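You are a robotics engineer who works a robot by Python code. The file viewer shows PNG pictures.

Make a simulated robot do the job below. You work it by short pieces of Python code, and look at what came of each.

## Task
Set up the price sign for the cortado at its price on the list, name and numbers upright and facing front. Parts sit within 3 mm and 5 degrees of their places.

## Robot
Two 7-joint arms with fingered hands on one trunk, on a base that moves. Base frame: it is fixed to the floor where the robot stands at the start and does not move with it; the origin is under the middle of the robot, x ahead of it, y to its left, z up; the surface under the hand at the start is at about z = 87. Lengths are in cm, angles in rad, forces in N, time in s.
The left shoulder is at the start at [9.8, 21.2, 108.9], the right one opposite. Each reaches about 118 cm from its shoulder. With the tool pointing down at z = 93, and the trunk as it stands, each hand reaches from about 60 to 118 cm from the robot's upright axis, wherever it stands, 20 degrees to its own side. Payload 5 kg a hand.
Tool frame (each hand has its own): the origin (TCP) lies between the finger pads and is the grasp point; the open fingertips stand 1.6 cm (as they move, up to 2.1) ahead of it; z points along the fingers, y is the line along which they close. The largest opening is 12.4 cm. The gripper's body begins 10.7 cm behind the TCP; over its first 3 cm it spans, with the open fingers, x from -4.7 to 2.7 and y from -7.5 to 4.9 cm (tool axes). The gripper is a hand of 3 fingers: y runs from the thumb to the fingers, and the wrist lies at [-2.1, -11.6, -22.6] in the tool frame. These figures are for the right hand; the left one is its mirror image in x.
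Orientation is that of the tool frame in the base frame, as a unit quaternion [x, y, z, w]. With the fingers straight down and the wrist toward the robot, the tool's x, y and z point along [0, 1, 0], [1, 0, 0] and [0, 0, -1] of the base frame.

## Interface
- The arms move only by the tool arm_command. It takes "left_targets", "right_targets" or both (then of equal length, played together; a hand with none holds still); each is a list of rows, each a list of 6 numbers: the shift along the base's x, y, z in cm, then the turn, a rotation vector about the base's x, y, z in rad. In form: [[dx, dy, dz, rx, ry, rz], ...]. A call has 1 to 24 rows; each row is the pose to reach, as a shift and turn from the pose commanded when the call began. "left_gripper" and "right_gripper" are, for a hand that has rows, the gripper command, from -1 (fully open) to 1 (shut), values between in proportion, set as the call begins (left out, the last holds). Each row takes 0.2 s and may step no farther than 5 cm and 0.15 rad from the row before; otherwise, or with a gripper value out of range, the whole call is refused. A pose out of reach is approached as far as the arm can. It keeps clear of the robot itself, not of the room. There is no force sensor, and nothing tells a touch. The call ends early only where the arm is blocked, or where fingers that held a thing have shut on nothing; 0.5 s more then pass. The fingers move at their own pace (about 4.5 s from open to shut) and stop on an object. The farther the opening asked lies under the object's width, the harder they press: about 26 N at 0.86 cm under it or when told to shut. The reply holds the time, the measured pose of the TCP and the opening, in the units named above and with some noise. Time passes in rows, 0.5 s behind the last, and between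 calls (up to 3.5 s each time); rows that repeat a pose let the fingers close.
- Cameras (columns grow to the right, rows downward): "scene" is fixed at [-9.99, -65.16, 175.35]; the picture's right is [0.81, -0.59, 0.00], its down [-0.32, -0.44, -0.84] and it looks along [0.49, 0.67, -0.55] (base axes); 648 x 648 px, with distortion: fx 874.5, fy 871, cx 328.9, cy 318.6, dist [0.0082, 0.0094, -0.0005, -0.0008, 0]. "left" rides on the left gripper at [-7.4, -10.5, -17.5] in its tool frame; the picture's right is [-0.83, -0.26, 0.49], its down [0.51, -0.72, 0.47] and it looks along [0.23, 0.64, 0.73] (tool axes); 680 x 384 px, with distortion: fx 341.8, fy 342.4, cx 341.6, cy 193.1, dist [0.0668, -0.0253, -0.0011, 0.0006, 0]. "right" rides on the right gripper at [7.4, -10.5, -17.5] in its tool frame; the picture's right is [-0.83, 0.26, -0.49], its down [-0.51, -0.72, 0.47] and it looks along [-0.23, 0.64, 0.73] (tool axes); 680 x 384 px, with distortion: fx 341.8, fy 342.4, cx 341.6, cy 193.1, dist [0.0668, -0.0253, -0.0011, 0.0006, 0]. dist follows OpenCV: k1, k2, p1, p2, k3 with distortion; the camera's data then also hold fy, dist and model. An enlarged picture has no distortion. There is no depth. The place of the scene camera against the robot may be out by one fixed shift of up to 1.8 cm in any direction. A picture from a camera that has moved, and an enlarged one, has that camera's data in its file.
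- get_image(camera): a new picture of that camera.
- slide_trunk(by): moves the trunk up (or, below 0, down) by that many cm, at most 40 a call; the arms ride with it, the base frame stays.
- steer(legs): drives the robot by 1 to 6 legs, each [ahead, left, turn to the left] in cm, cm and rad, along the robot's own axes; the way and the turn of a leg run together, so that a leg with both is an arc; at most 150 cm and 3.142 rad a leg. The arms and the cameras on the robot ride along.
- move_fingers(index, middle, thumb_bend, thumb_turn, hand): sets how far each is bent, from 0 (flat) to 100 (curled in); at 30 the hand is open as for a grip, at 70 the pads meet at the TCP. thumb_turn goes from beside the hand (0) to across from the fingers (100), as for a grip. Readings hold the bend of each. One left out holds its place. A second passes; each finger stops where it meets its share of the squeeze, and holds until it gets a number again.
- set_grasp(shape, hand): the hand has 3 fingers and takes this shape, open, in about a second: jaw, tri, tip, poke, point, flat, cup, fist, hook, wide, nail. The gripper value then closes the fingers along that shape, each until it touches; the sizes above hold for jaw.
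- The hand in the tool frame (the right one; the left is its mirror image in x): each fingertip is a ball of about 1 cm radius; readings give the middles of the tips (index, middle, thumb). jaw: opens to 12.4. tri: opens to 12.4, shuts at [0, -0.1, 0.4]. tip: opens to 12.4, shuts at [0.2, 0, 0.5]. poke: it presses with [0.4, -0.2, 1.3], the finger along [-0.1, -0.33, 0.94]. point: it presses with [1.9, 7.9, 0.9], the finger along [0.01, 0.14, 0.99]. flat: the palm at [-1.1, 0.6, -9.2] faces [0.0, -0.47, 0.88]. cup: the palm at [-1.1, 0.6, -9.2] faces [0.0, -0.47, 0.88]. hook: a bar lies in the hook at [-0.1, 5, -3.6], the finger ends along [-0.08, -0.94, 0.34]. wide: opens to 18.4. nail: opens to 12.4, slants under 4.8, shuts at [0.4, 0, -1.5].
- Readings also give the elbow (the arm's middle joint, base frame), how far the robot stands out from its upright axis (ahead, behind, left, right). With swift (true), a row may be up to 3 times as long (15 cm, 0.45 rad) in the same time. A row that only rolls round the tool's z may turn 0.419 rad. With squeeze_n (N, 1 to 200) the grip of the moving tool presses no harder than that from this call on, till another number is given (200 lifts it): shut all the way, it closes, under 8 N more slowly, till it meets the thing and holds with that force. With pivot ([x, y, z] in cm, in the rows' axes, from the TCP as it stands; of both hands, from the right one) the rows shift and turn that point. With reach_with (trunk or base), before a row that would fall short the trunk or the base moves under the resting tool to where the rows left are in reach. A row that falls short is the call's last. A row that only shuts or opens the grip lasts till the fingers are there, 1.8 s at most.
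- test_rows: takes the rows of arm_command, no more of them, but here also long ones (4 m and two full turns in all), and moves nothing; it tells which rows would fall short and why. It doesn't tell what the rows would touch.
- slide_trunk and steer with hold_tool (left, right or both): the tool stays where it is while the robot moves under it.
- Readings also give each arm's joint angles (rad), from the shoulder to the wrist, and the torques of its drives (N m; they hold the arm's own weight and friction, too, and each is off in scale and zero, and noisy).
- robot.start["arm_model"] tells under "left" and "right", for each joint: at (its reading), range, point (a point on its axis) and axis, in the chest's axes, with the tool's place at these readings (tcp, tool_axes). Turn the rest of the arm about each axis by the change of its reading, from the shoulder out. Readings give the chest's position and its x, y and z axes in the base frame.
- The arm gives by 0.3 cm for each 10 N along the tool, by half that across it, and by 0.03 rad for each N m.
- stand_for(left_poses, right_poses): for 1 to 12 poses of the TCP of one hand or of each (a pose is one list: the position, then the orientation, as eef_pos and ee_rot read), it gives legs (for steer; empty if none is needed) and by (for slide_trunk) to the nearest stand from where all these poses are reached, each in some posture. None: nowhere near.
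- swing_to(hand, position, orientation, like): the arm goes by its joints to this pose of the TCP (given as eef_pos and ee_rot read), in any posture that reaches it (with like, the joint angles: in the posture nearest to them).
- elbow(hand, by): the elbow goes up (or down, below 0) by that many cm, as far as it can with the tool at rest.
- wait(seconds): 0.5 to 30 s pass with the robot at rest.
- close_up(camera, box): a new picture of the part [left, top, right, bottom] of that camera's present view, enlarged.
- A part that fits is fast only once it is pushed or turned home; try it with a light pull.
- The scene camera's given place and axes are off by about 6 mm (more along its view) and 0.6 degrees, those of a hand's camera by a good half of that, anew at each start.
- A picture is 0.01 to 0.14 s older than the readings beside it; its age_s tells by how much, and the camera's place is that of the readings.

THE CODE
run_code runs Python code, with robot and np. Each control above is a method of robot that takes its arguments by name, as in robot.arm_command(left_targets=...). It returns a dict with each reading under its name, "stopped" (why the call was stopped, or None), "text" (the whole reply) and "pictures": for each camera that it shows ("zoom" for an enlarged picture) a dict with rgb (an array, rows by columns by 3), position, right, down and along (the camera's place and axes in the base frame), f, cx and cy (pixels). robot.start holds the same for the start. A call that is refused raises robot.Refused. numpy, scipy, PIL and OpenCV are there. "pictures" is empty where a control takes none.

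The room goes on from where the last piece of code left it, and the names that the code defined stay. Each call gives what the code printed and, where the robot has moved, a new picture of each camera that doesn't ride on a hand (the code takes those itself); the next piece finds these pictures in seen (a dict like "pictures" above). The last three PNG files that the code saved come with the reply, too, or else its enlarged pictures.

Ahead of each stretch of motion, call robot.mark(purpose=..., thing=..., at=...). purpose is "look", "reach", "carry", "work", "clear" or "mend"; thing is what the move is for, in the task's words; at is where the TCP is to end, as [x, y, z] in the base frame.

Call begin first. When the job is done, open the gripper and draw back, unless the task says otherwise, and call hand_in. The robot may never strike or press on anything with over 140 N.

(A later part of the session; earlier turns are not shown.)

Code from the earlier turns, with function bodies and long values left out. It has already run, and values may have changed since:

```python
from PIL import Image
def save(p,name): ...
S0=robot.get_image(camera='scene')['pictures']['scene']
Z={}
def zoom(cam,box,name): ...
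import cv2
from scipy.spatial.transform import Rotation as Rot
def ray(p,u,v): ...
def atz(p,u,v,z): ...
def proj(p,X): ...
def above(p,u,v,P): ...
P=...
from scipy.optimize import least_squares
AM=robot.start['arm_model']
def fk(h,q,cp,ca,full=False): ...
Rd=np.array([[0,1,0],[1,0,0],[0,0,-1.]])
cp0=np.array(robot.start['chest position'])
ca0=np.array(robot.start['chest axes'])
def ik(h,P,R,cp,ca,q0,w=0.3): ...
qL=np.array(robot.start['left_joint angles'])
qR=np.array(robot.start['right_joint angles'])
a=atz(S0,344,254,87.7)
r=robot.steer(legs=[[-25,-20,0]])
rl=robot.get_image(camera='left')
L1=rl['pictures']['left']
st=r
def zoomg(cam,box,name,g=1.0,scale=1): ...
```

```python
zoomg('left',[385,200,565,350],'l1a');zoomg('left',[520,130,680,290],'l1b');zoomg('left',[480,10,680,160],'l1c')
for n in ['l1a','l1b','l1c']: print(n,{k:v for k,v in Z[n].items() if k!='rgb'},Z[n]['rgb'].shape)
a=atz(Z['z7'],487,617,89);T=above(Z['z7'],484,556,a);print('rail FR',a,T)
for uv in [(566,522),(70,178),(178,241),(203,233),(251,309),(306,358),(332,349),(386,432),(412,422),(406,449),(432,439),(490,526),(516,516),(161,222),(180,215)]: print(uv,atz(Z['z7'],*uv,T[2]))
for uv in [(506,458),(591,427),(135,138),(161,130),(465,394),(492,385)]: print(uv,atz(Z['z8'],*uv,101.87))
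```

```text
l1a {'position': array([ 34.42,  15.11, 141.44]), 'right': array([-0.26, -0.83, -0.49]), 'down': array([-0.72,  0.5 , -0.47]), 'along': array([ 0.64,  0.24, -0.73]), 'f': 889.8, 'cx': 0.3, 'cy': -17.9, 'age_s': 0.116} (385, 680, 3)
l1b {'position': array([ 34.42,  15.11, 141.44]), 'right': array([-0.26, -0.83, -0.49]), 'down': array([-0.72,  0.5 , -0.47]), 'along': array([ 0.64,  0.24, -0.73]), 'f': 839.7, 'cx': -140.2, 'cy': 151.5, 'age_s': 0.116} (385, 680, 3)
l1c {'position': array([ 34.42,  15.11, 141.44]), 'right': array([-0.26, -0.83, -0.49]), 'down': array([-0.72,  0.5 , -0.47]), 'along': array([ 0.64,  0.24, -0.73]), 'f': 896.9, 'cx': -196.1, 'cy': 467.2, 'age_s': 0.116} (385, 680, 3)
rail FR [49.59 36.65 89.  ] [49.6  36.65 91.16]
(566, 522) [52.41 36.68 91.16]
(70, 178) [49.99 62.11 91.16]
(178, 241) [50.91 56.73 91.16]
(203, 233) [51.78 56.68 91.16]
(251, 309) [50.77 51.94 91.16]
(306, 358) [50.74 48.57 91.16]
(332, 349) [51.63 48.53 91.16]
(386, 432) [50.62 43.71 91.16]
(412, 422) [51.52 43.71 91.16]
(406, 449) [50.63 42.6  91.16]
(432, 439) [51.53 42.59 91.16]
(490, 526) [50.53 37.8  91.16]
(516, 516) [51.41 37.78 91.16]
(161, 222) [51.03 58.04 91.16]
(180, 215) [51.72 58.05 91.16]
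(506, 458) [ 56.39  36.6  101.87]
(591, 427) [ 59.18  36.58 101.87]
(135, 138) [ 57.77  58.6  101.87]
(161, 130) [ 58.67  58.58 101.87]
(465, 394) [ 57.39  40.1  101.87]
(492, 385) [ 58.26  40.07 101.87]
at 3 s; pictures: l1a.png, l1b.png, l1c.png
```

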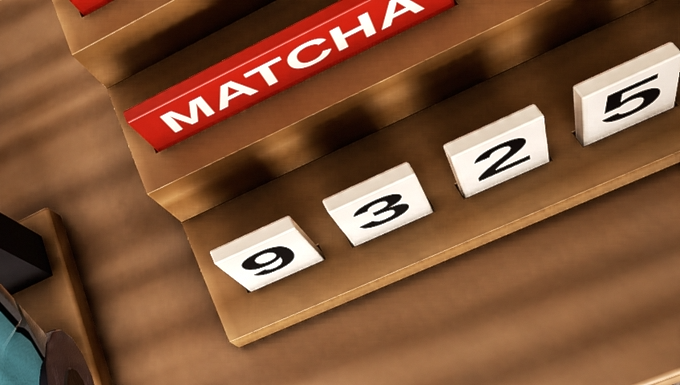

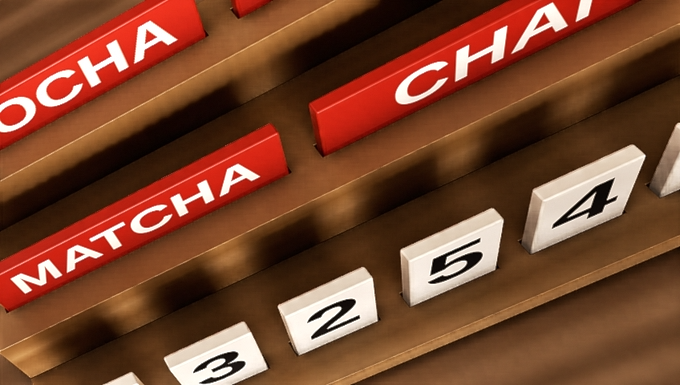

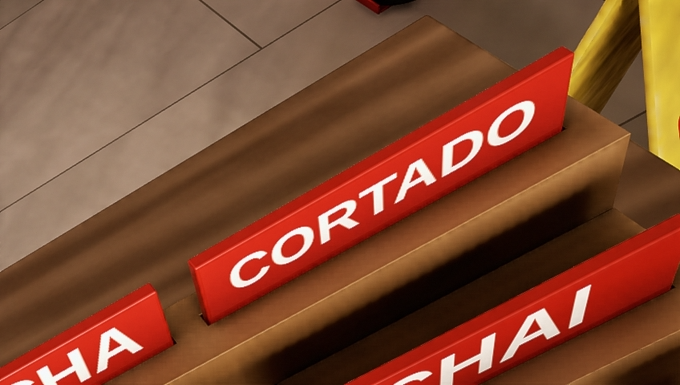

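```python
src='''
import numpy as np, cv2
from scipy.spatial.transform import Rotation as Rot
from scipy.optimize import least_squares
from scipy.ndimage import map_coordinates, gaussian_filter
from PIL import Image
def Rz(a): return np.array([[np.cos(a),-np.sin(a),0],[np.sin(a),np.cos(a),0],[0,0,1.]])
def rv(v): return cv2.Rodrigues(np.array(v,float))[0]
'''
exec(src)
# value, prior sigma
PR=dict(zt=(87,1.),rx=(47.8,3),ry=(6.35,3),ra=(-0.015,.05),rw=(20.75,1),d1=(7.5,1),d2=(15.2,1),d3=(19.6,1),h1=(1.85,1),h2=(7.5,1),h3=(12.5,1),
 tx=(2.4,1),tt=(0.72,.3),tw=(4.6,.5),tp=(6.48,.5),th=(8.3,1),px=(17.4,1),px2=(9.8,1),pl=(18.2,1),pp=(10.3,1),ph=(17.25,1),ph2=(12.25,1),pt=(0.72,.3),
 sx=(51.2,3),sy=(49.35,3),sa=(-0.015,.05),sw=(12.73,1),rd=(1.4,.5),rh=(4.17,1),bh=(2.0,.5),wx=(6.8,1),wd=(1.4,.5),wh=(14.87,1),
 ko=(0.9,.3),kl=(4.85,.5),k1=(4.95,1),k2=(-3.2,1),k3=(-9.15,1),no=(0.9,.3),nl=(18.5,1))
for c,s,a in (('S',1.2,0.012),('L',0.35,0.006),('R',0.35,0.006)):
    for i in range(3): PR[c+'t%d'%i]=(0,s);PR[c+'r%d'%i]=(0,a)
M={k:v[0] for k,v in PR.items()}
def boxes(M):
    B={};Fr=(Rz(M['ra']),np.array([M['rx'],M['ry'],M['zt']]));Fs=(Rz(M['sa']),np.array([M['sx'],M['sy'],M['zt']]))
    w=M['rw']
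    B['t1']=(Fr,[0,-w,0],[M['d1'],w,M['h1']]);B['t2']=(Fr,[M['d1'],-w,0],[M['d2'],w,M['h2']]);B['t3']=(Fr,[M['d2'],-w,0],[M['d3'],w,M['h3']])
    for i,n in enumerate('932547'):
        y=(2.5-i)*M['tp'];B[n]=(Fr,[M['tx']-M['tt']/2,y-M['tw']/2,M['h1']],[M['tx']+M['tt']/2,y+M['tw']/2,M['th']])
    for n,x,s,h0,h in (('mocha','px',1,'h3','ph'),('cort','px',-1,'h3','ph'),('matcha','px2',1,'h2','ph2'),('chai','px2',-1,'h2','ph2')):
        B[n]=(Fr,[M[x]-M['pt']/2,s*M['pp']-M['pl']/2,M[h0]],[M[x]+M['pt']/2,s*M['pp']+M['pl']/2,M[h]])
    B['rail']=(Fs,[-M['rd'],-M['sw'],M['bh']],[M['rd'],M['sw'],M['rh']])
    B['wall']=(Fs,[M['wx']-M['wd'],-M['sw'],M['bh']],[M['wx']+M['wd'],M['sw'],M['wh']])
    for k in ('k1','k2','k3'): B[k]=(Fs,[-M['ko']/2,M[k]-M['kl']/2,M['rh']-1],[M['ko']/2,M[k]+M['kl']/2,M['rh']])
    B['kn']=(Fs,[M['wx']-M['no']/2,-M['nl']/2,M['wh']-1],[M['wx']+M['no']/2,M['nl']/2,M['wh']])
    return B
def corner(B,n,c):
    (R,t),lo,hi=B[n];return R@np.array([hi[0] if 'B' in c else lo[0],hi[1] if 'L' in c else lo[1],hi[2] if 'T' in c else lo[2]])+t
def cam(M,p,c,view=None):
    A=np.array([p['right'],p['down'],p['along']]).T;U,_,V=np.linalg.svd(A);A=U@V
    o=np.array(p['position'])+A@[M[c+'t%d'%i] for i in range(3)];A=A@rv([M[c+'r%d'%i] for i in range(3)])
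    if view and view+'t0' in M:
        o=o+[M[view+'t%d'%i] for i in range(3)];A=rv([M[view+'r%d'%i] for i in range(3)])@A
    return o,A
def pj(oa,p,X):
    C=(np.atleast_2d(X)-oa[0])@oa[1];return C[:,:2]/C[:,2:]*p['f']+[p['cx'],p['cy']]
ck=lambda n:{'z':'S','l':'L','r':'R'}[n[0]]
OB=[('z1','t1','FLD',57,331),('z1','t1','FLT',56,286),('z1','t2','FLT',250,58),('z4','t3','BRD',478,413),('z4','t3','BRT',543,95),('z4','t3','FRT',433,156),('z4','t2','BRT',407,290),('z4','t2','FRT',216,402),('z4','t1','BRT',192,549),
('z1','9','FRD',233,376),('z1','9','FRT',232,209),('z1','9','FLT',147,137),('z1','9','BRT',250,200),('z1','3','FRT',358,321),('z1','3','FLT',267,242),('z2','5','FRT',140,118),('z2','5','FLT',35,27),('z2','7','FRT',465,405),('z2','7','FLT',343,298),('z2','7','BRT',485,393),('z2','7','FRD',445,584),
('z3','cort','FRD',504,524),('z3','cort','FRT',526,402),('z3','cort','FLT',106,113),('z3','cort','BRT',541,394),('z4','chai','FRD',235,341),('z4','chai','FRT',252,214),
('z7','rail','FRD',487,617),('z7','rail','FRT',484,556),('z7','rail','BRT',566,522),('z7','rail','FLT',70,178),('z7','k1','FLT',178,241),('z7','k1','BLT',203,233),('z7','k1','FRT',251,309),('z7','k2','FLT',306,358),('z7','k2','BRT',412,422),('z7','k3','FLT',406,449),('z7','k3','BRT',516,516),('z7','k3','FRT',490,526),
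('z8','wall','FRT',506,458),('z8','wall','BRT',591,427),('z8','wall','FLD',80,466),('z6','wall','FRD',423,298),('z0','wall','FLT',178,115),('z8','kn','FLT',135,138),('z8','kn','BLT',161,130),('z8','kn','FRT',465,394),('z8','kn','BRT',492,385),
('l1a','t1','FLT',230,341),('l1a','t2','FLT',148,194),('l1a','t3','FLT',72,54),('l1a','9','BLT',209,252),('l1a','9','BRT',289,215),('l1a','9','FLD',250,292),('l1a','9','FRD',324,259),('l1a','3','BLT',322,200),('l1a','3','BRT',408,162),('l1a','3','FLD',354,246),
('l1b','5','BLT',400,250),('l1b','5','BRT',494,207),('l1b','5','FLD',411,306),('l1b','4','BRT',634,143),('l1b','4','FLD',531,254),('l1b','chai','BLT',308,103),('l1b','chai','FLD',324,155),('l1c','cort','BLT',189,258),('l1c','cort','FLD',210,324),('l1c','cort','FRT',574,52),('l1c','cort','FRD',562,131),('l1c','t3','FRT',630,134),('l1a','wall','BRD',52,274)]
def res_pts(M,B):
    return np.concatenate([(pj(cam(M,Z[i],ck(i)),Z[i],corner(B,n,c))[0]-[u,v])/1.0 for i,n,c,u,v in OB])
keys=list(PR)
def f(x):
    m=dict(zip(keys,x));return np.r_[res_pts(m,boxes(m)),[(m[k]-PR[k][0])/PR[k][1] for k in keys]]
s=least_squares(f,[M[k] for k in keys],x_scale=[PR[k][1] for k in keys]);M=dict(zip(keys,s.x))
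sd=np.sqrt(np.diag(np.linalg.inv(s.jac.T@s.jac)))
print(', '.join('%s %.3f(%.3f)'%(k,M[k],e) for k,e in zip(keys,sd)))
e=res_pts(M,boxes(M)).reshape(-1,2);print(np.sqrt((e**2).mean()));print([(o[:3],x) for o,x in zip(OB,e) if np.abs(x).max()>1.5])
for i in range(3):
    p=robot.get_image(camera='left')['pictures']['left'];print(p['position'],p['along'].tolist())
R1=robot.get_image(camera='right')['pictures']['right'];save(R1,'R1.png')
```

```text
zt 87.032(0.552), rx 48.686(0.399), ry 5.476(0.361), ra -0.018(0.005), rw 20.605(0.180), d1 7.562(0.073), d2 15.041(0.136), d3 19.562(0.175), h1 1.666(0.043), h2 7.504(0.077), h3 12.587(0.117), tx 2.527(0.036), tt 0.728(0.021), tw 4.619(0.044), tp 6.464(0.057), th 8.011(0.082), px 17.448(0.156), px2 10.003(0.097), pl 18.116(0.160), pp 10.133(0.091), ph 17.291(0.158), ph2 12.169(0.122), pt 0.693(0.034), sx 51.227(0.470), sy 46.889(0.525), sa -0.017(0.005), sw 12.527(0.115), rd 1.378(0.021), rh 5.035(0.110), bh 2.905(0.108), wx 6.505(0.062), wd 1.199(0.020), wh 15.699(0.160), ko 0.880(0.025), kl 4.715(0.053), k1 4.899(0.059), k2 -3.160(0.050), k3 -9.022(0.089), no 0.876(0.032), nl 18.193(0.171), St0 1.114(0.575), Sr0 0.005(0.002), St1 0.928(0.419), Sr1 0.000(0.004), St2 0.323(0.857), Sr2 -0.006(0.003), Lt0 -0.116(0.335), Lr0 0.016(0.004), Lt1 0.079(0.331), Lr1 0.001(0.004), Lt2 -0.078(0.325), Lr2 -0.008(0.004), Rt0 0.000(0.350), Rr0 0.000(0.006), Rt1 0.000(0.350), Rr1 0.000(0.006), Rt2 0.000(0.350), Rr2 0.000(0.006)
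2.723362384615155
[(('z1', 't1', 'FLD'), array([ 1.57, -3.49])), (('z1', 't2', 'FLT'), array([3.51, 0.19])), (('z4', 't3', 'BRD'), array([-1.05,  3.07])), (('z4', 't3', 'BRT'), array([ 2.  , -1.39])), (('z4', 't1', 'BRT'), array([-0.82,  1.84])), (('z1', '9', 'FRD'), array([ 0.5, -2.6])), (('z1', '9', 'FLT'), array([ 1.69, -2.1 ])), (('z1', '9', 'BRT'), array([2.99, 1.33])), (('z1', '3', 'FLT'), array([ 0.95, -1.5 ])), (('z2', '7', 'FRD'), array([-2.47, -1.85])), (('z3', 'cort', 'FRD'), array([-1.56,  0.77])), (('z4', 'chai', 'FRD'), array([-1.53, -1.49])), (('z4', 'chai', 'FRT'), array([1.87, 0.31])), (('z7', 'rail', 'FRD'), array([-1.54,  0.22])), (('z7', 'rail', 'FRT'), array([-1.56,  0.01])), (('z7', 'rail', 'BRT'), array([-0.25,  2.09])), (('z7', 'rail', 'FLT'), array([ 2.08, -0.68])), (('z8', 'wall', 'FRT'), array([ 2.41, -2.38])), (('z8', 'wall', 'BRT'), array([-7.6 ,  2.64])), (('z8', 'wall', 'FLD'), array([1.32, 1.59])), (('z6', 'wall', 'FRD'), array([0.16, 2.47])), (('z8', 'kn', 'FLT'), array([-2.18,  0.34])), (('z8', 'kn', 'BLT'), array([-2.31,  0.6 ])), (('z8', 'kn', 'FRT'), array([-1.59,  0.01])), (('l1a', 't1', 'FLT'), array([1.19, 5.83])), (('l1a', 't2', 'FLT'), array([-0.88,  2.72])), (('l1a', 't3', 'FLT'), array([-0.76,  3.14])), (('l1a', '9', 'BLT'), array([0.38, 2.17])), (('l1a', '9', 'BRT'), array([0.51, 2.11])), (('l1a', '9', 'FLD'), array([-0.55,  3.15])), (('l1a', '9', 'FRD'), array([-0.13,  3.04])), (('l1a', '3', 'BLT'), array([0.61, 1.8 ])), (('l1a', '3', 'FLD'), array([0.53, 2.4 ])), (('l1b', '4', 'FLD'), array([ 1.44, -1.71])), (('l1b', 'chai', 'BLT'), array([ 1.57, -0.31])), (('l1c', 'cort', 'BLT'), array([-0.86,  2.16])), (('l1c', 't3', 'FRT'), array([-3.53,  0.16])), (('l1a', 'wall', 'BRD'), array([ -2.19, -26.22]))]
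[ 34.42  15.11 141.44] [0.6398, 0.2363, -0.7313]
[ 34.42  15.11 141.44] [0.6398, 0.2363, -0.7313]
[ 34.42  15.11 141.44] [0.6398, 0.2363, -0.7313]
at 3 s; pictures: R1.png
```

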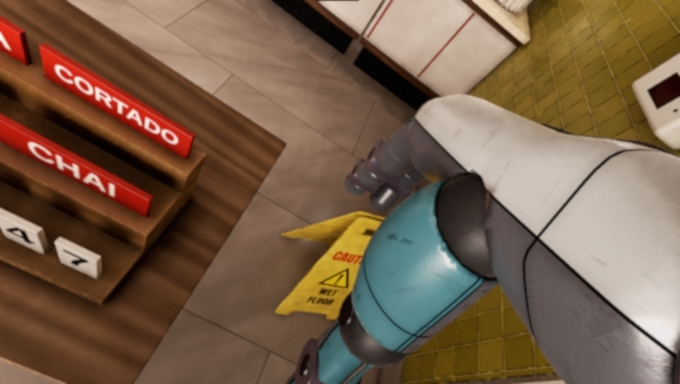

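```python
OB=OB[:-1]
s=least_squares(f,[PR[k][0] for k in keys],x_scale=[PR[k][1] for k in keys]);M=dict(zip(keys,s.x))
sd=np.sqrt(np.diag(np.linalg.inv(s.jac.T@s.jac)))
print(', '.join('%s %.3f(%.3f)'%(k,M[k],e) for k,e in zip(keys,sd)))
e=res_pts(M,boxes(M)).reshape(-1,2);print(np.sqrt((e**2).mean()));print([(o[:3],x) for o,x in zip(OB,e) if np.abs(x).max()>1.5])
zoomg('right',[0,30,230,310],'r1a')
EDG=[('FLT','FRT'),('BLT','BRT'),('FLT','BLT'),('FRT','BRT'),('FLD','FRD'),('FRD','BRD'),('FLD','BLD'),('FLT','FLD'),('FRT','FRD'),('BRT','BRD'),('BLT','BLD')]
def overlay(n,M,out,sc=2,g=0.7,extra=None,view=None):
    p=Z[n];B=boxes(M)
    if extra:B.update(extra)
    im=cv2.resize((255*(p['rgb']/255.)**g).astype(np.uint8),None,fx=sc,fy=sc,interpolation=cv2.INTER_CUBIC);oa=cam(M,p,ck(n),view)
    for b in B:
        for c1,c2 in (EDG[:4] if b[0]=='k' else EDG):
            X=np.array([corner(B,b,c1),corner(B,b,c2)])
            if (((X-oa[0])@oa[1])[:,2]<3).any(): continue
            uv=((pj(oa,p,X)+.5)*sc-.5)*16
            if np.abs(uv).max()<1e6: cv2.line(im,tuple(int(x) for x in uv[0]),tuple(int(x) for x in uv[1]),(0,255,0) if not(extra and b in extra) else (0,120,255),1,cv2.LINE_AA,4)
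    Image.fromarray(im).save(out)
overlay('r1a',M,'o1.png');overlay('l1a',M,'o2.png')
```

```text
zt 86.447(0.556), rx 48.449(0.399), ry 5.754(0.361), ra -0.023(0.005), rw 20.642(0.180), d1 7.564(0.073), d2 15.124(0.137), d3 19.623(0.175), h1 1.767(0.044), h2 7.594(0.078), h3 12.634(0.118), tx 2.479(0.036), tt 0.698(0.021), tw 4.616(0.044), tp 6.457(0.057), th 8.249(0.085), px 17.608(0.158), px2 10.030(0.097), pl 18.117(0.160), pp 10.122(0.091), ph 17.362(0.159), ph2 12.327(0.124), pt 0.683(0.034), sx 52.042(0.548), sy 48.485(0.736), sa -0.022(0.005), sw 12.617(0.130), rd 1.395(0.022), rh 4.142(0.399), bh 1.965(0.408), wx 6.770(0.072), wd 1.386(0.023), wh 14.878(0.367), ko 0.888(0.025), kl 4.747(0.058), k1 4.910(0.064), k2 -3.192(0.052), k3 -9.088(0.099), no 0.888(0.033), nl 18.270(0.192), St0 0.109(0.572), Sr0 -0.005(0.002), St1 -0.158(0.419), Sr1 0.007(0.004), St2 0.371(0.857), Sr2 0.004(0.003), Lt0 -0.023(0.335), Lr0 0.005(0.004), Lt1 -0.001(0.331), Lr1 -0.001(0.004), Lt2 -0.085(0.325), Lr2 -0.005(0.004), Rt0 0.000(0.350), Rr0 0.000(0.006), Rt1 0.000(0.350), Rr1 0.000(0.006), Rt2 0.000(0.350), Rr2 0.000(0.006)
0.6871363192045189
[(('z1', 't1', 'FLT'), array([0.4 , 1.67])), (('z1', '9', 'FLT'), array([-0.47, -1.97])), (('z1', '9', 'BRT'), array([0.4, 1.7])), (('z2', '7', 'FRD'), array([-1.55, -1.52])), (('z4', 'chai', 'FRD'), array([-1.63, -1.63])), (('l1c', 'cort', 'BLT'), array([-0.91,  1.57]))]
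at 3 s; pictures: r1a.png, o1.png, o2.png
```

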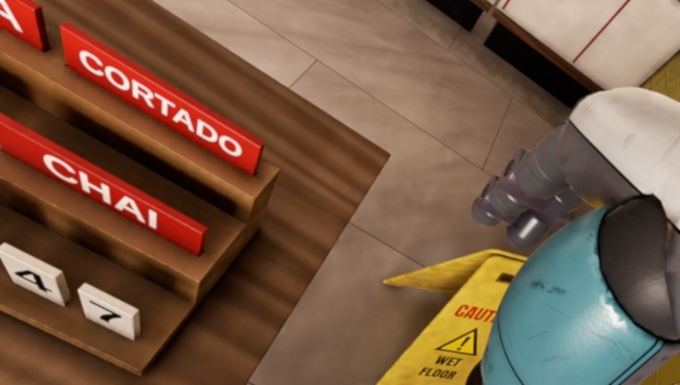

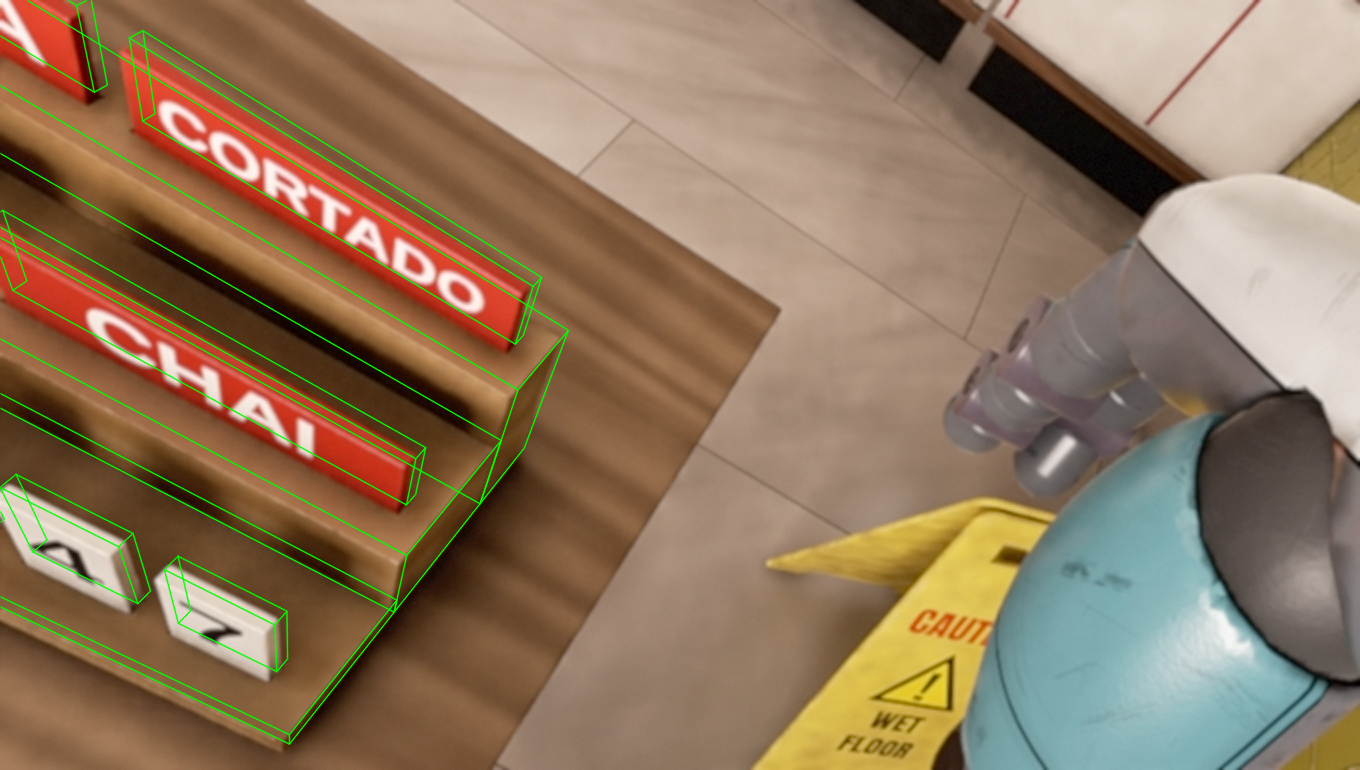

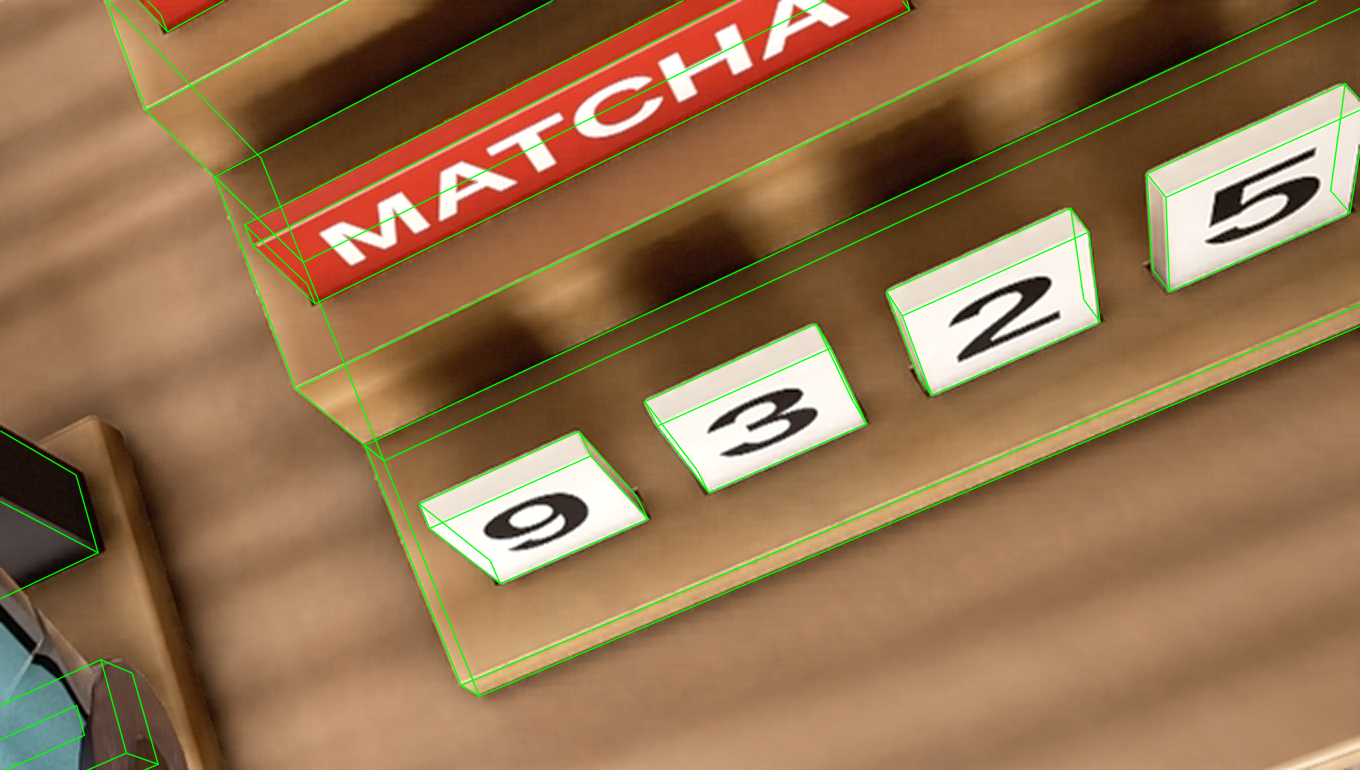

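```python
OB+=[('l1a','wall','FRD',52,275),('r1a','t3','FRT',254,199),('r1a','t3','BRT',280,170),('r1a','t2','FRT',199,282),('r1a','t1','FRT',140,371),('r1a','cort','BLT',66,22),('r1a','cort','FRD',254,176),('r1a','7','FRD',134,340),('r1a','7','BLT',84,283),('r1a','chai','FRD',199,256)]
s=least_squares(f,[M[k] for k in keys],x_scale=[PR[k][1] for k in keys]);M=dict(zip(keys,s.x))
def show(s,keys,M,only=None):
    J=s.jac.toarray() if hasattr(s.jac,'toarray') else s.jac
    sd=np.sqrt(np.diag(np.linalg.inv(J.T@J)));print(', '.join(('%s %.4f(%.4f)' if PR[k][1]<0.1 else '%s %.2f(%.2f)')%(k,M[k],e) for k,e in zip(keys,sd) if only is None or only(k)))
show(s,keys,M)
def visible(B,o,X,skip=None):
    vis=np.ones(len(X),bool)
    for n,((R,t),lo,hi) in B.items():
        if n[0]=='k':continue
        a=(o-t)@R;d=(X-t)@R-a;d[np.abs(d)<1e-9]=1e-9
        t0=(np.array(lo)+.02-a)/d;t1=(np.array(hi)-.02-a)/d
        tn=np.minimum(t0,t1).max(1);tf=np.maximum(t0,t1).min(1)
        vis&=~((tn<tf)&(tn<1-1e-5)&(tf>0))
    return vis
# fingertips overlay
def tipsW(st,h='left'):
    R=Rot.from_quat(st[h+'_ee_rot']).as_matrix();return np.array(st[h+'_fingertips'])@R.T+st[h+'_eef_pos']
def tipov(n,X,out,rad=1.0,sc=1.5):
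    p=Z[n];im=cv2.resize((255*(p['rgb']/255.)**.55).astype(np.uint8),None,fx=sc,fy=sc,interpolation=cv2.INTER_CUBIC);oa=cam(M,p,ck(n))
    for x in X:
        d=x-oa[0];d/=np.linalg.norm(d);u=np.cross(d,[0,0,1]);u/=np.linalg.norm(u);v=np.cross(d,u)
        for a in np.linspace(0,6.28,60):
            q=(pj(oa,p,x+rad*(np.cos(a)*u+np.sin(a)*v))[0]+.5)*sc-.5;cv2.circle(im,(int(round(q[0])),int(round(q[1]))),1,(0,255,0),-1)
    Image.fromarray(im).save(out)
zoomg('scene',[205,135,335,265],'z10');tipov('z10',tipsW(st),'o1.png')
zoomg('left',[250,145,370,215],'l1d');tipov('l1d',tipsW(st),'o2.png')
```

```text
zt 86.32(0.49), rx 48.30(0.31), ry 5.82(0.29), ra -0.0227(0.0041), rw 20.61(0.16), d1 7.55(0.07), d2 15.10(0.12), d3 19.59(0.16), h1 1.76(0.04), h2 7.58(0.07), h3 12.61(0.11), tx 2.47(0.03), tt 0.70(0.02), tw 4.61(0.04), tp 6.45(0.05), th 8.24(0.08), px 17.58(0.14), px2 10.01(0.09), pl 18.09(0.14), pp 10.10(0.08), ph 17.33(0.14), ph2 12.30(0.11), pt 0.67(0.03), sx 51.69(0.39), sy 48.11(0.52), sa -0.0222(0.0042), sw 12.55(0.10), rd 1.39(0.02), rh 4.40(0.11), bh 2.24(0.11), wx 6.74(0.06), wd 1.38(0.02), wh 15.09(0.15), ko 0.88(0.02), kl 4.72(0.05), k1 4.88(0.06), k2 -3.18(0.05), k3 -9.04(0.08), no 0.88(0.03), nl 18.18(0.16), St0 -0.05(0.46), Sr0 -0.0055(0.0017), St1 -0.01(0.35), Sr1 0.0069(0.0036), St2 0.63(0.69), Sr2 0.0038(0.0024), Lt0 0.08(0.29), Lr0 0.0040(0.0034), Lt1 0.18(0.28), Lr1 -0.0014(0.0032), Lt2 0.00(0.26), Lr2 -0.0049(0.0032), Rt0 0.18(0.29), Rr0 0.0018(0.0045), Rt1 -0.17(0.28), Rr1 0.0008(0.0051), Rt2 -0.10(0.26), Rr2 0.0022(0.0039)
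at 3 s; pictures: o1.png, l1d.png, o2.png
```

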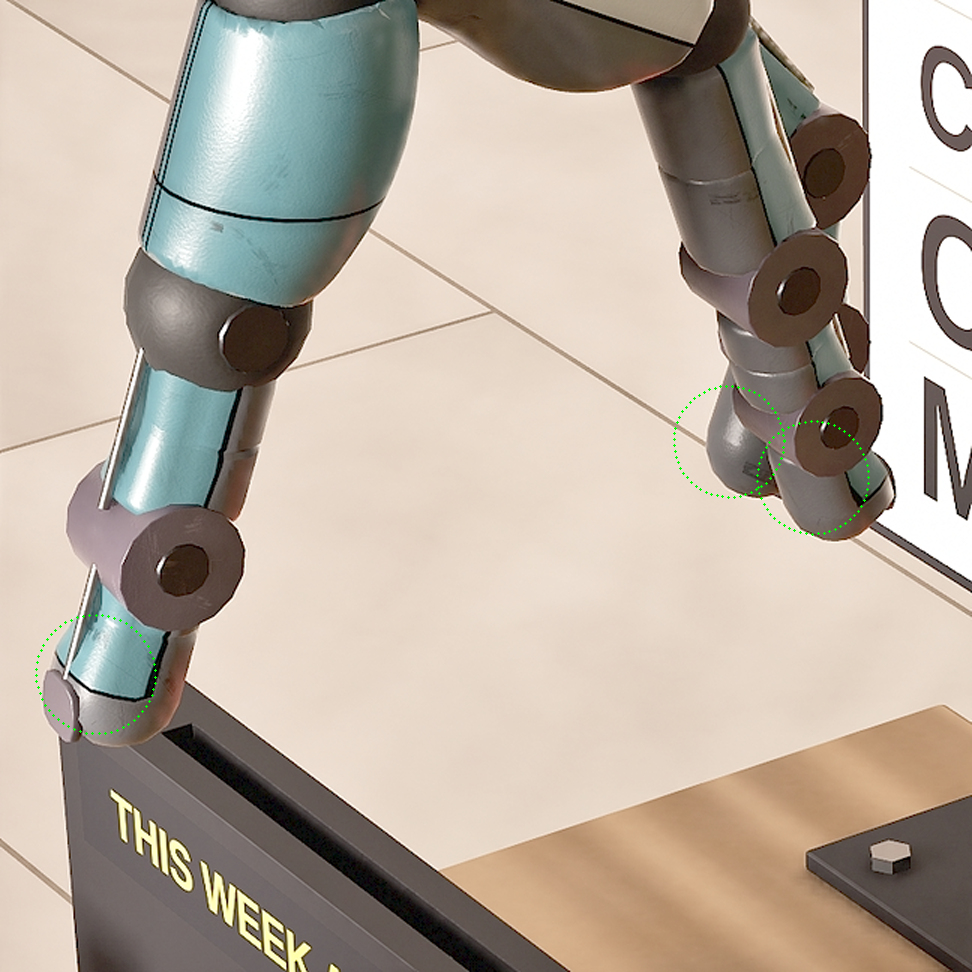

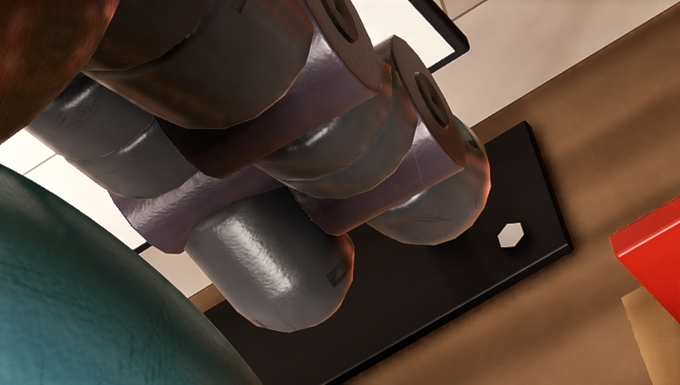

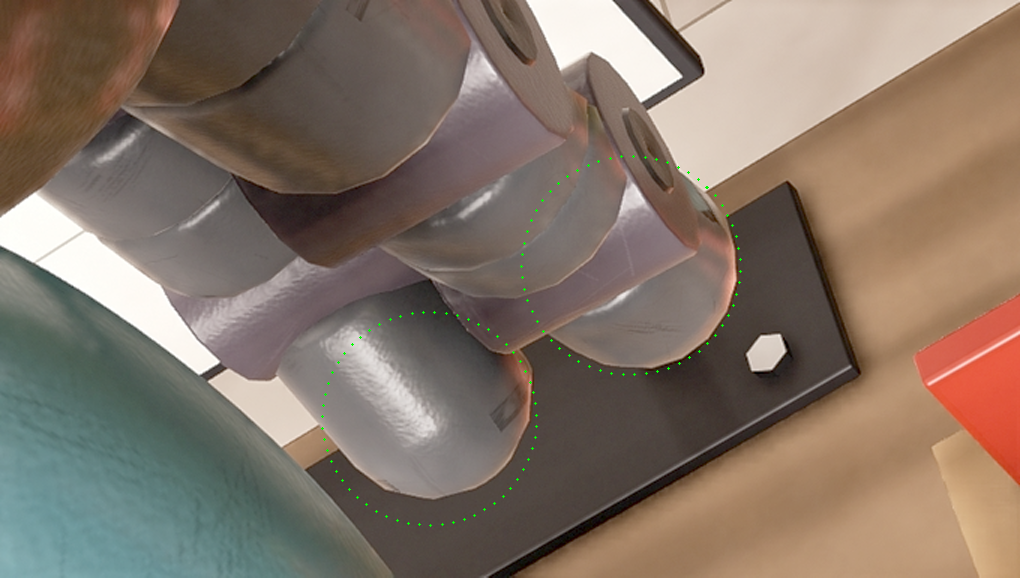

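```python
TW=tipsW(st)
FIX=[('z10',TW[2],121/1.5,686/1.5,5),('z10',TW[0],835/1.5,485/1.5,5),('z10',TW[1],760/1.5,445/1.5,6),('l1d',TW[0],631/1.5,262/1.5,9),('l1d',TW[1],428/1.5,396/1.5,9)]
def res_fix(m): return np.concatenate([(pj(cam(m,Z[i],ck(i)),Z[i],X)[0]-[u,v])/sg for i,X,u,v,sg in FIX])
def f(x):
    m=dict(zip(keys,x));return np.r_[res_pts(m,boxes(m)),res_fix(m),[(m[k]-PR[k][0])/PR[k][1] for k in keys]]
s=least_squares(f,[M[k] for k in keys],x_scale=[PR[k][1] for k in keys]);M=dict(zip(keys,s.x));show(s,keys,M)
def topc(M,n):
    B=boxes(M);return (corner(B,n,'FLT')+corner(B,n,'BRT'))/2
print({n:topc(M,n) for n in ['3','7','5','cort','k1','k2','k3','kn']})
CMD=dict(p=np.array(st['left_eef_pos'],float),R=Rot.from_quat(st['left_ee_rot']).as_matrix())
def gval(w): return 1-2*w/12.4
def plan(wps,R=None,vmax=3.5,nmin=2,rnd=3.0):
    pts=[CMD['p']]+[np.array(w,float) for w in wps];path=[pts[0]]
    for i in range(1,len(pts)-1):
        a,b,c=pts[i-1],pts[i],pts[i+1];rr=rnd[i-1] if np.ndim(rnd) else rnd
        r1=min(rr,np.linalg.norm(a-b)*(.5 if i>1 else 1));r2=min(rr,np.linalg.norm(c-b)*(.5 if i<len(pts)-2 else 1))
        A=b+(a-b)/np.linalg.norm(a-b)*r1;C=b+(c-b)/np.linalg.norm(c-b)*r2
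        path+=[(1-t)**2*A+2*t*(1-t)*b+t*t*C for t in np.linspace(0,1,12)]
    path=np.array(path+[pts[-1]]);d=np.r_[0,np.cumsum(np.linalg.norm(np.diff(path,axis=0),axis=1))]
    n=int(min(24,max(nmin,np.ceil(d[-1]*1.5/vmax))));t=np.arange(1,n+1)/n;u=3*t**2-2*t**3
    Pp=np.array([np.interp(u*d[-1],d,path[:,k]) for k in range(3)]).T
    w=Rot.from_matrix(R@CMD['R'].T).as_rotvec() if R is not None else np.zeros(3)
    return np.c_[Pp-CMD['p'],u[:,None]*w]
LOG=[]
def send(rows,**kw):
    global st
    rows=np.array(rows,float)
    st=robot.arm_command(left_targets=rows.round(5).tolist(),**kw)
    CMD['p']=CMD['p']+rows[-1,:3];CMD['R']=rv(rows[-1,3:])@CMD['R']
    LOG.append((CMD['p'].copy(),CMD['R'].copy(),st))
    Rm=Rot.from_quat(st['left_ee_rot']).as_matrix()
    print('stopped',st['stopped'],'t',st['time_s'],'cmd',CMD['p'],'meas',st['left_eef_pos'],'rot(mrad)',1000*Rot.from_matrix(Rm@Rd.T).as_rotvec(),'w',st['left_gripper_width'],'\n tips',st['left_fingertips'],'bend',st['left_bend'],'\n q',st['left_joint angles'],'tau',st['left_joint torques'],'elbow',st['left_elbow'],'chest',st['chest position'])
    return st
def go(wps,R=None,vmax=3.5,nmin=2,rnd=3.0,**kw): return send(plan(wps,R,vmax,nmin,rnd),**kw)
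Rg=Rz(M['ra'])@Rd
pre=topc(M,'3')+[0,-0.35,4.0]
rows=plan([pre+[0,0,8],pre],Rg,vmax=2.6,rnd=6)
print(robot.test_rows(left_targets=rows.tolist())['text'])
robot.mark(purpose='reach',thing='number tile 3',at=(pre-[0,0,5]).tolist())
send(rows,left_gripper=gval(3.0))
print(st['pictures'].keys())
L2=robot.get_image(camera='left')['pictures']['left'];save(L2,'L2.png');print(L2['position'])
```

```text
zt 86.81(0.31), rx 47.83(0.14), ry 5.87(0.13), ra -0.0216(0.0038), rw 20.48(0.12), d1 7.51(0.05), d2 15.02(0.10), d3 19.48(0.12), h1 1.76(0.04), h2 7.54(0.06), h3 12.54(0.09), tx 2.46(0.03), tt 0.70(0.02), tw 4.58(0.03), tp 6.41(0.04), th 8.20(0.07), px 17.48(0.11), px2 9.96(0.07), pl 17.98(0.11), pp 10.04(0.06), ph 17.23(0.11), ph2 12.24(0.10), pt 0.67(0.03), sx 51.15(0.21), sy 47.92(0.29), sa -0.0211(0.0039), sw 12.48(0.08), rd 1.38(0.02), rh 4.38(0.11), bh 2.22(0.11), wx 6.70(0.05), wd 1.37(0.02), wh 15.00(0.12), ko 0.88(0.02), kl 4.69(0.04), k1 4.86(0.05), k2 -3.16(0.04), k3 -8.99(0.07), no 0.88(0.03), nl 18.07(0.12), St0 -0.36(0.42), Sr0 -0.0057(0.0016), St1 -0.19(0.22), Sr1 0.0062(0.0033), St2 0.86(0.59), Sr2 0.0031(0.0023), Lt0 0.08(0.12), Lr0 0.0019(0.0029), Lt1 0.28(0.12), Lr1 -0.0013(0.0031), Lt2 -0.37(0.18), Lr2 -0.0051(0.0030), Rt0 0.10(0.25), Rr0 0.0017(0.0043), Rt1 -0.13(0.24), Rr1 -0.0026(0.0046), Rt2 -0.41(0.20), Rr2 0.0012(0.0036)
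{'3': array([50.49, 15.43, 95.01]), '7': array([ 49.94, -10.2 ,  95.01]), '5': array([50.22,  2.62, 95.01]), 'cort': array([ 65.09,  -4.54, 104.05]), 'k1': array([51.26, 52.78, 91.19]), 'k2': array([51.09, 44.77, 91.19]), 'k3': array([50.96, 38.94, 91.19]), 'kn': array([ 57.85,  47.78, 101.82])}
every row is in reach
left fingertips at the last pose, as now bent (base frame): [[57.6, 14.1, 98.6], [57.7, 16.6, 98.5], [43.3, 15.3, 98.8]]
stopped None t 6.4 cmd [50.49 15.08 99.01] meas [50.58, 15.12, 99.06] rot(mrad) [  4.24  -1.41 -19.8 ] w 2.85 
 tips [[-0.84, 2.52, 0.49], [1.55, 2.46, 0.54], [-0.04, -2.62, 0.43]] bend [60.0, 60.0, 61.0, 100.0] 
 q [1.803, 1.082, -0.784, 1.929, 1.121, -1.534, 0.646] tau [44.05, 11.61, 15.28, 4.25, -0.84, 1.14, 0.21] elbow [7.78, 41.94, 101.55] chest [-17.03, -20.19, 110.14]
dict_keys([])
[ 40.07   7.93 116.47]
at 6 s; pictures: scene, L2.png
```

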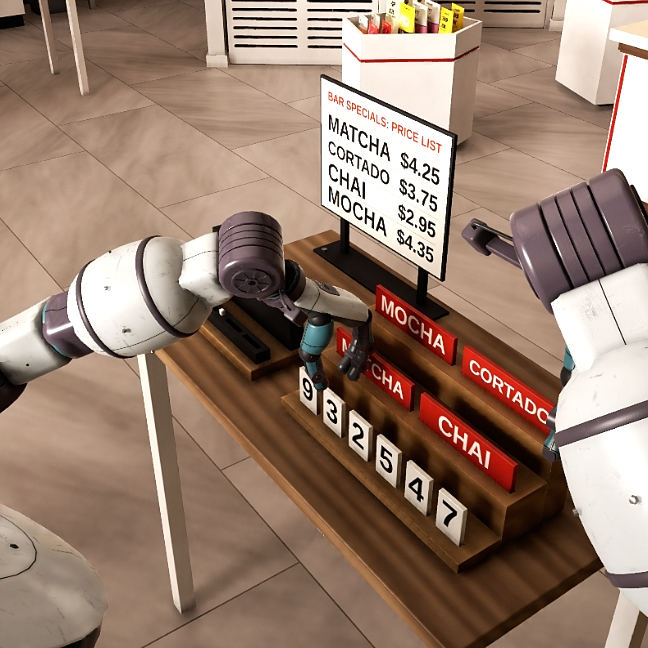

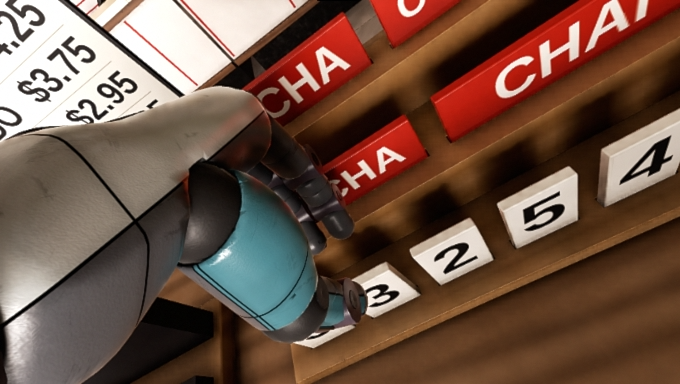

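```python
zoomg('left',[280,150,680,384],'l2a');zoomg('left',[300,0,680,210],'l2b');zoomg('left',[90,270,300,384],'l2c');zoomg('left',[280,195,440,335],'l2d');zoomg('scene',[285,310,405,430],'z11')
st2=st
overlay('l2a',M,'o1.png');overlay('l2c',M,'o2.png',g=.5);tipov('z11',tipsW(st),'o3.png')
```

```text
at 6 s; pictures: o1.png, o2.png, o3.png
```

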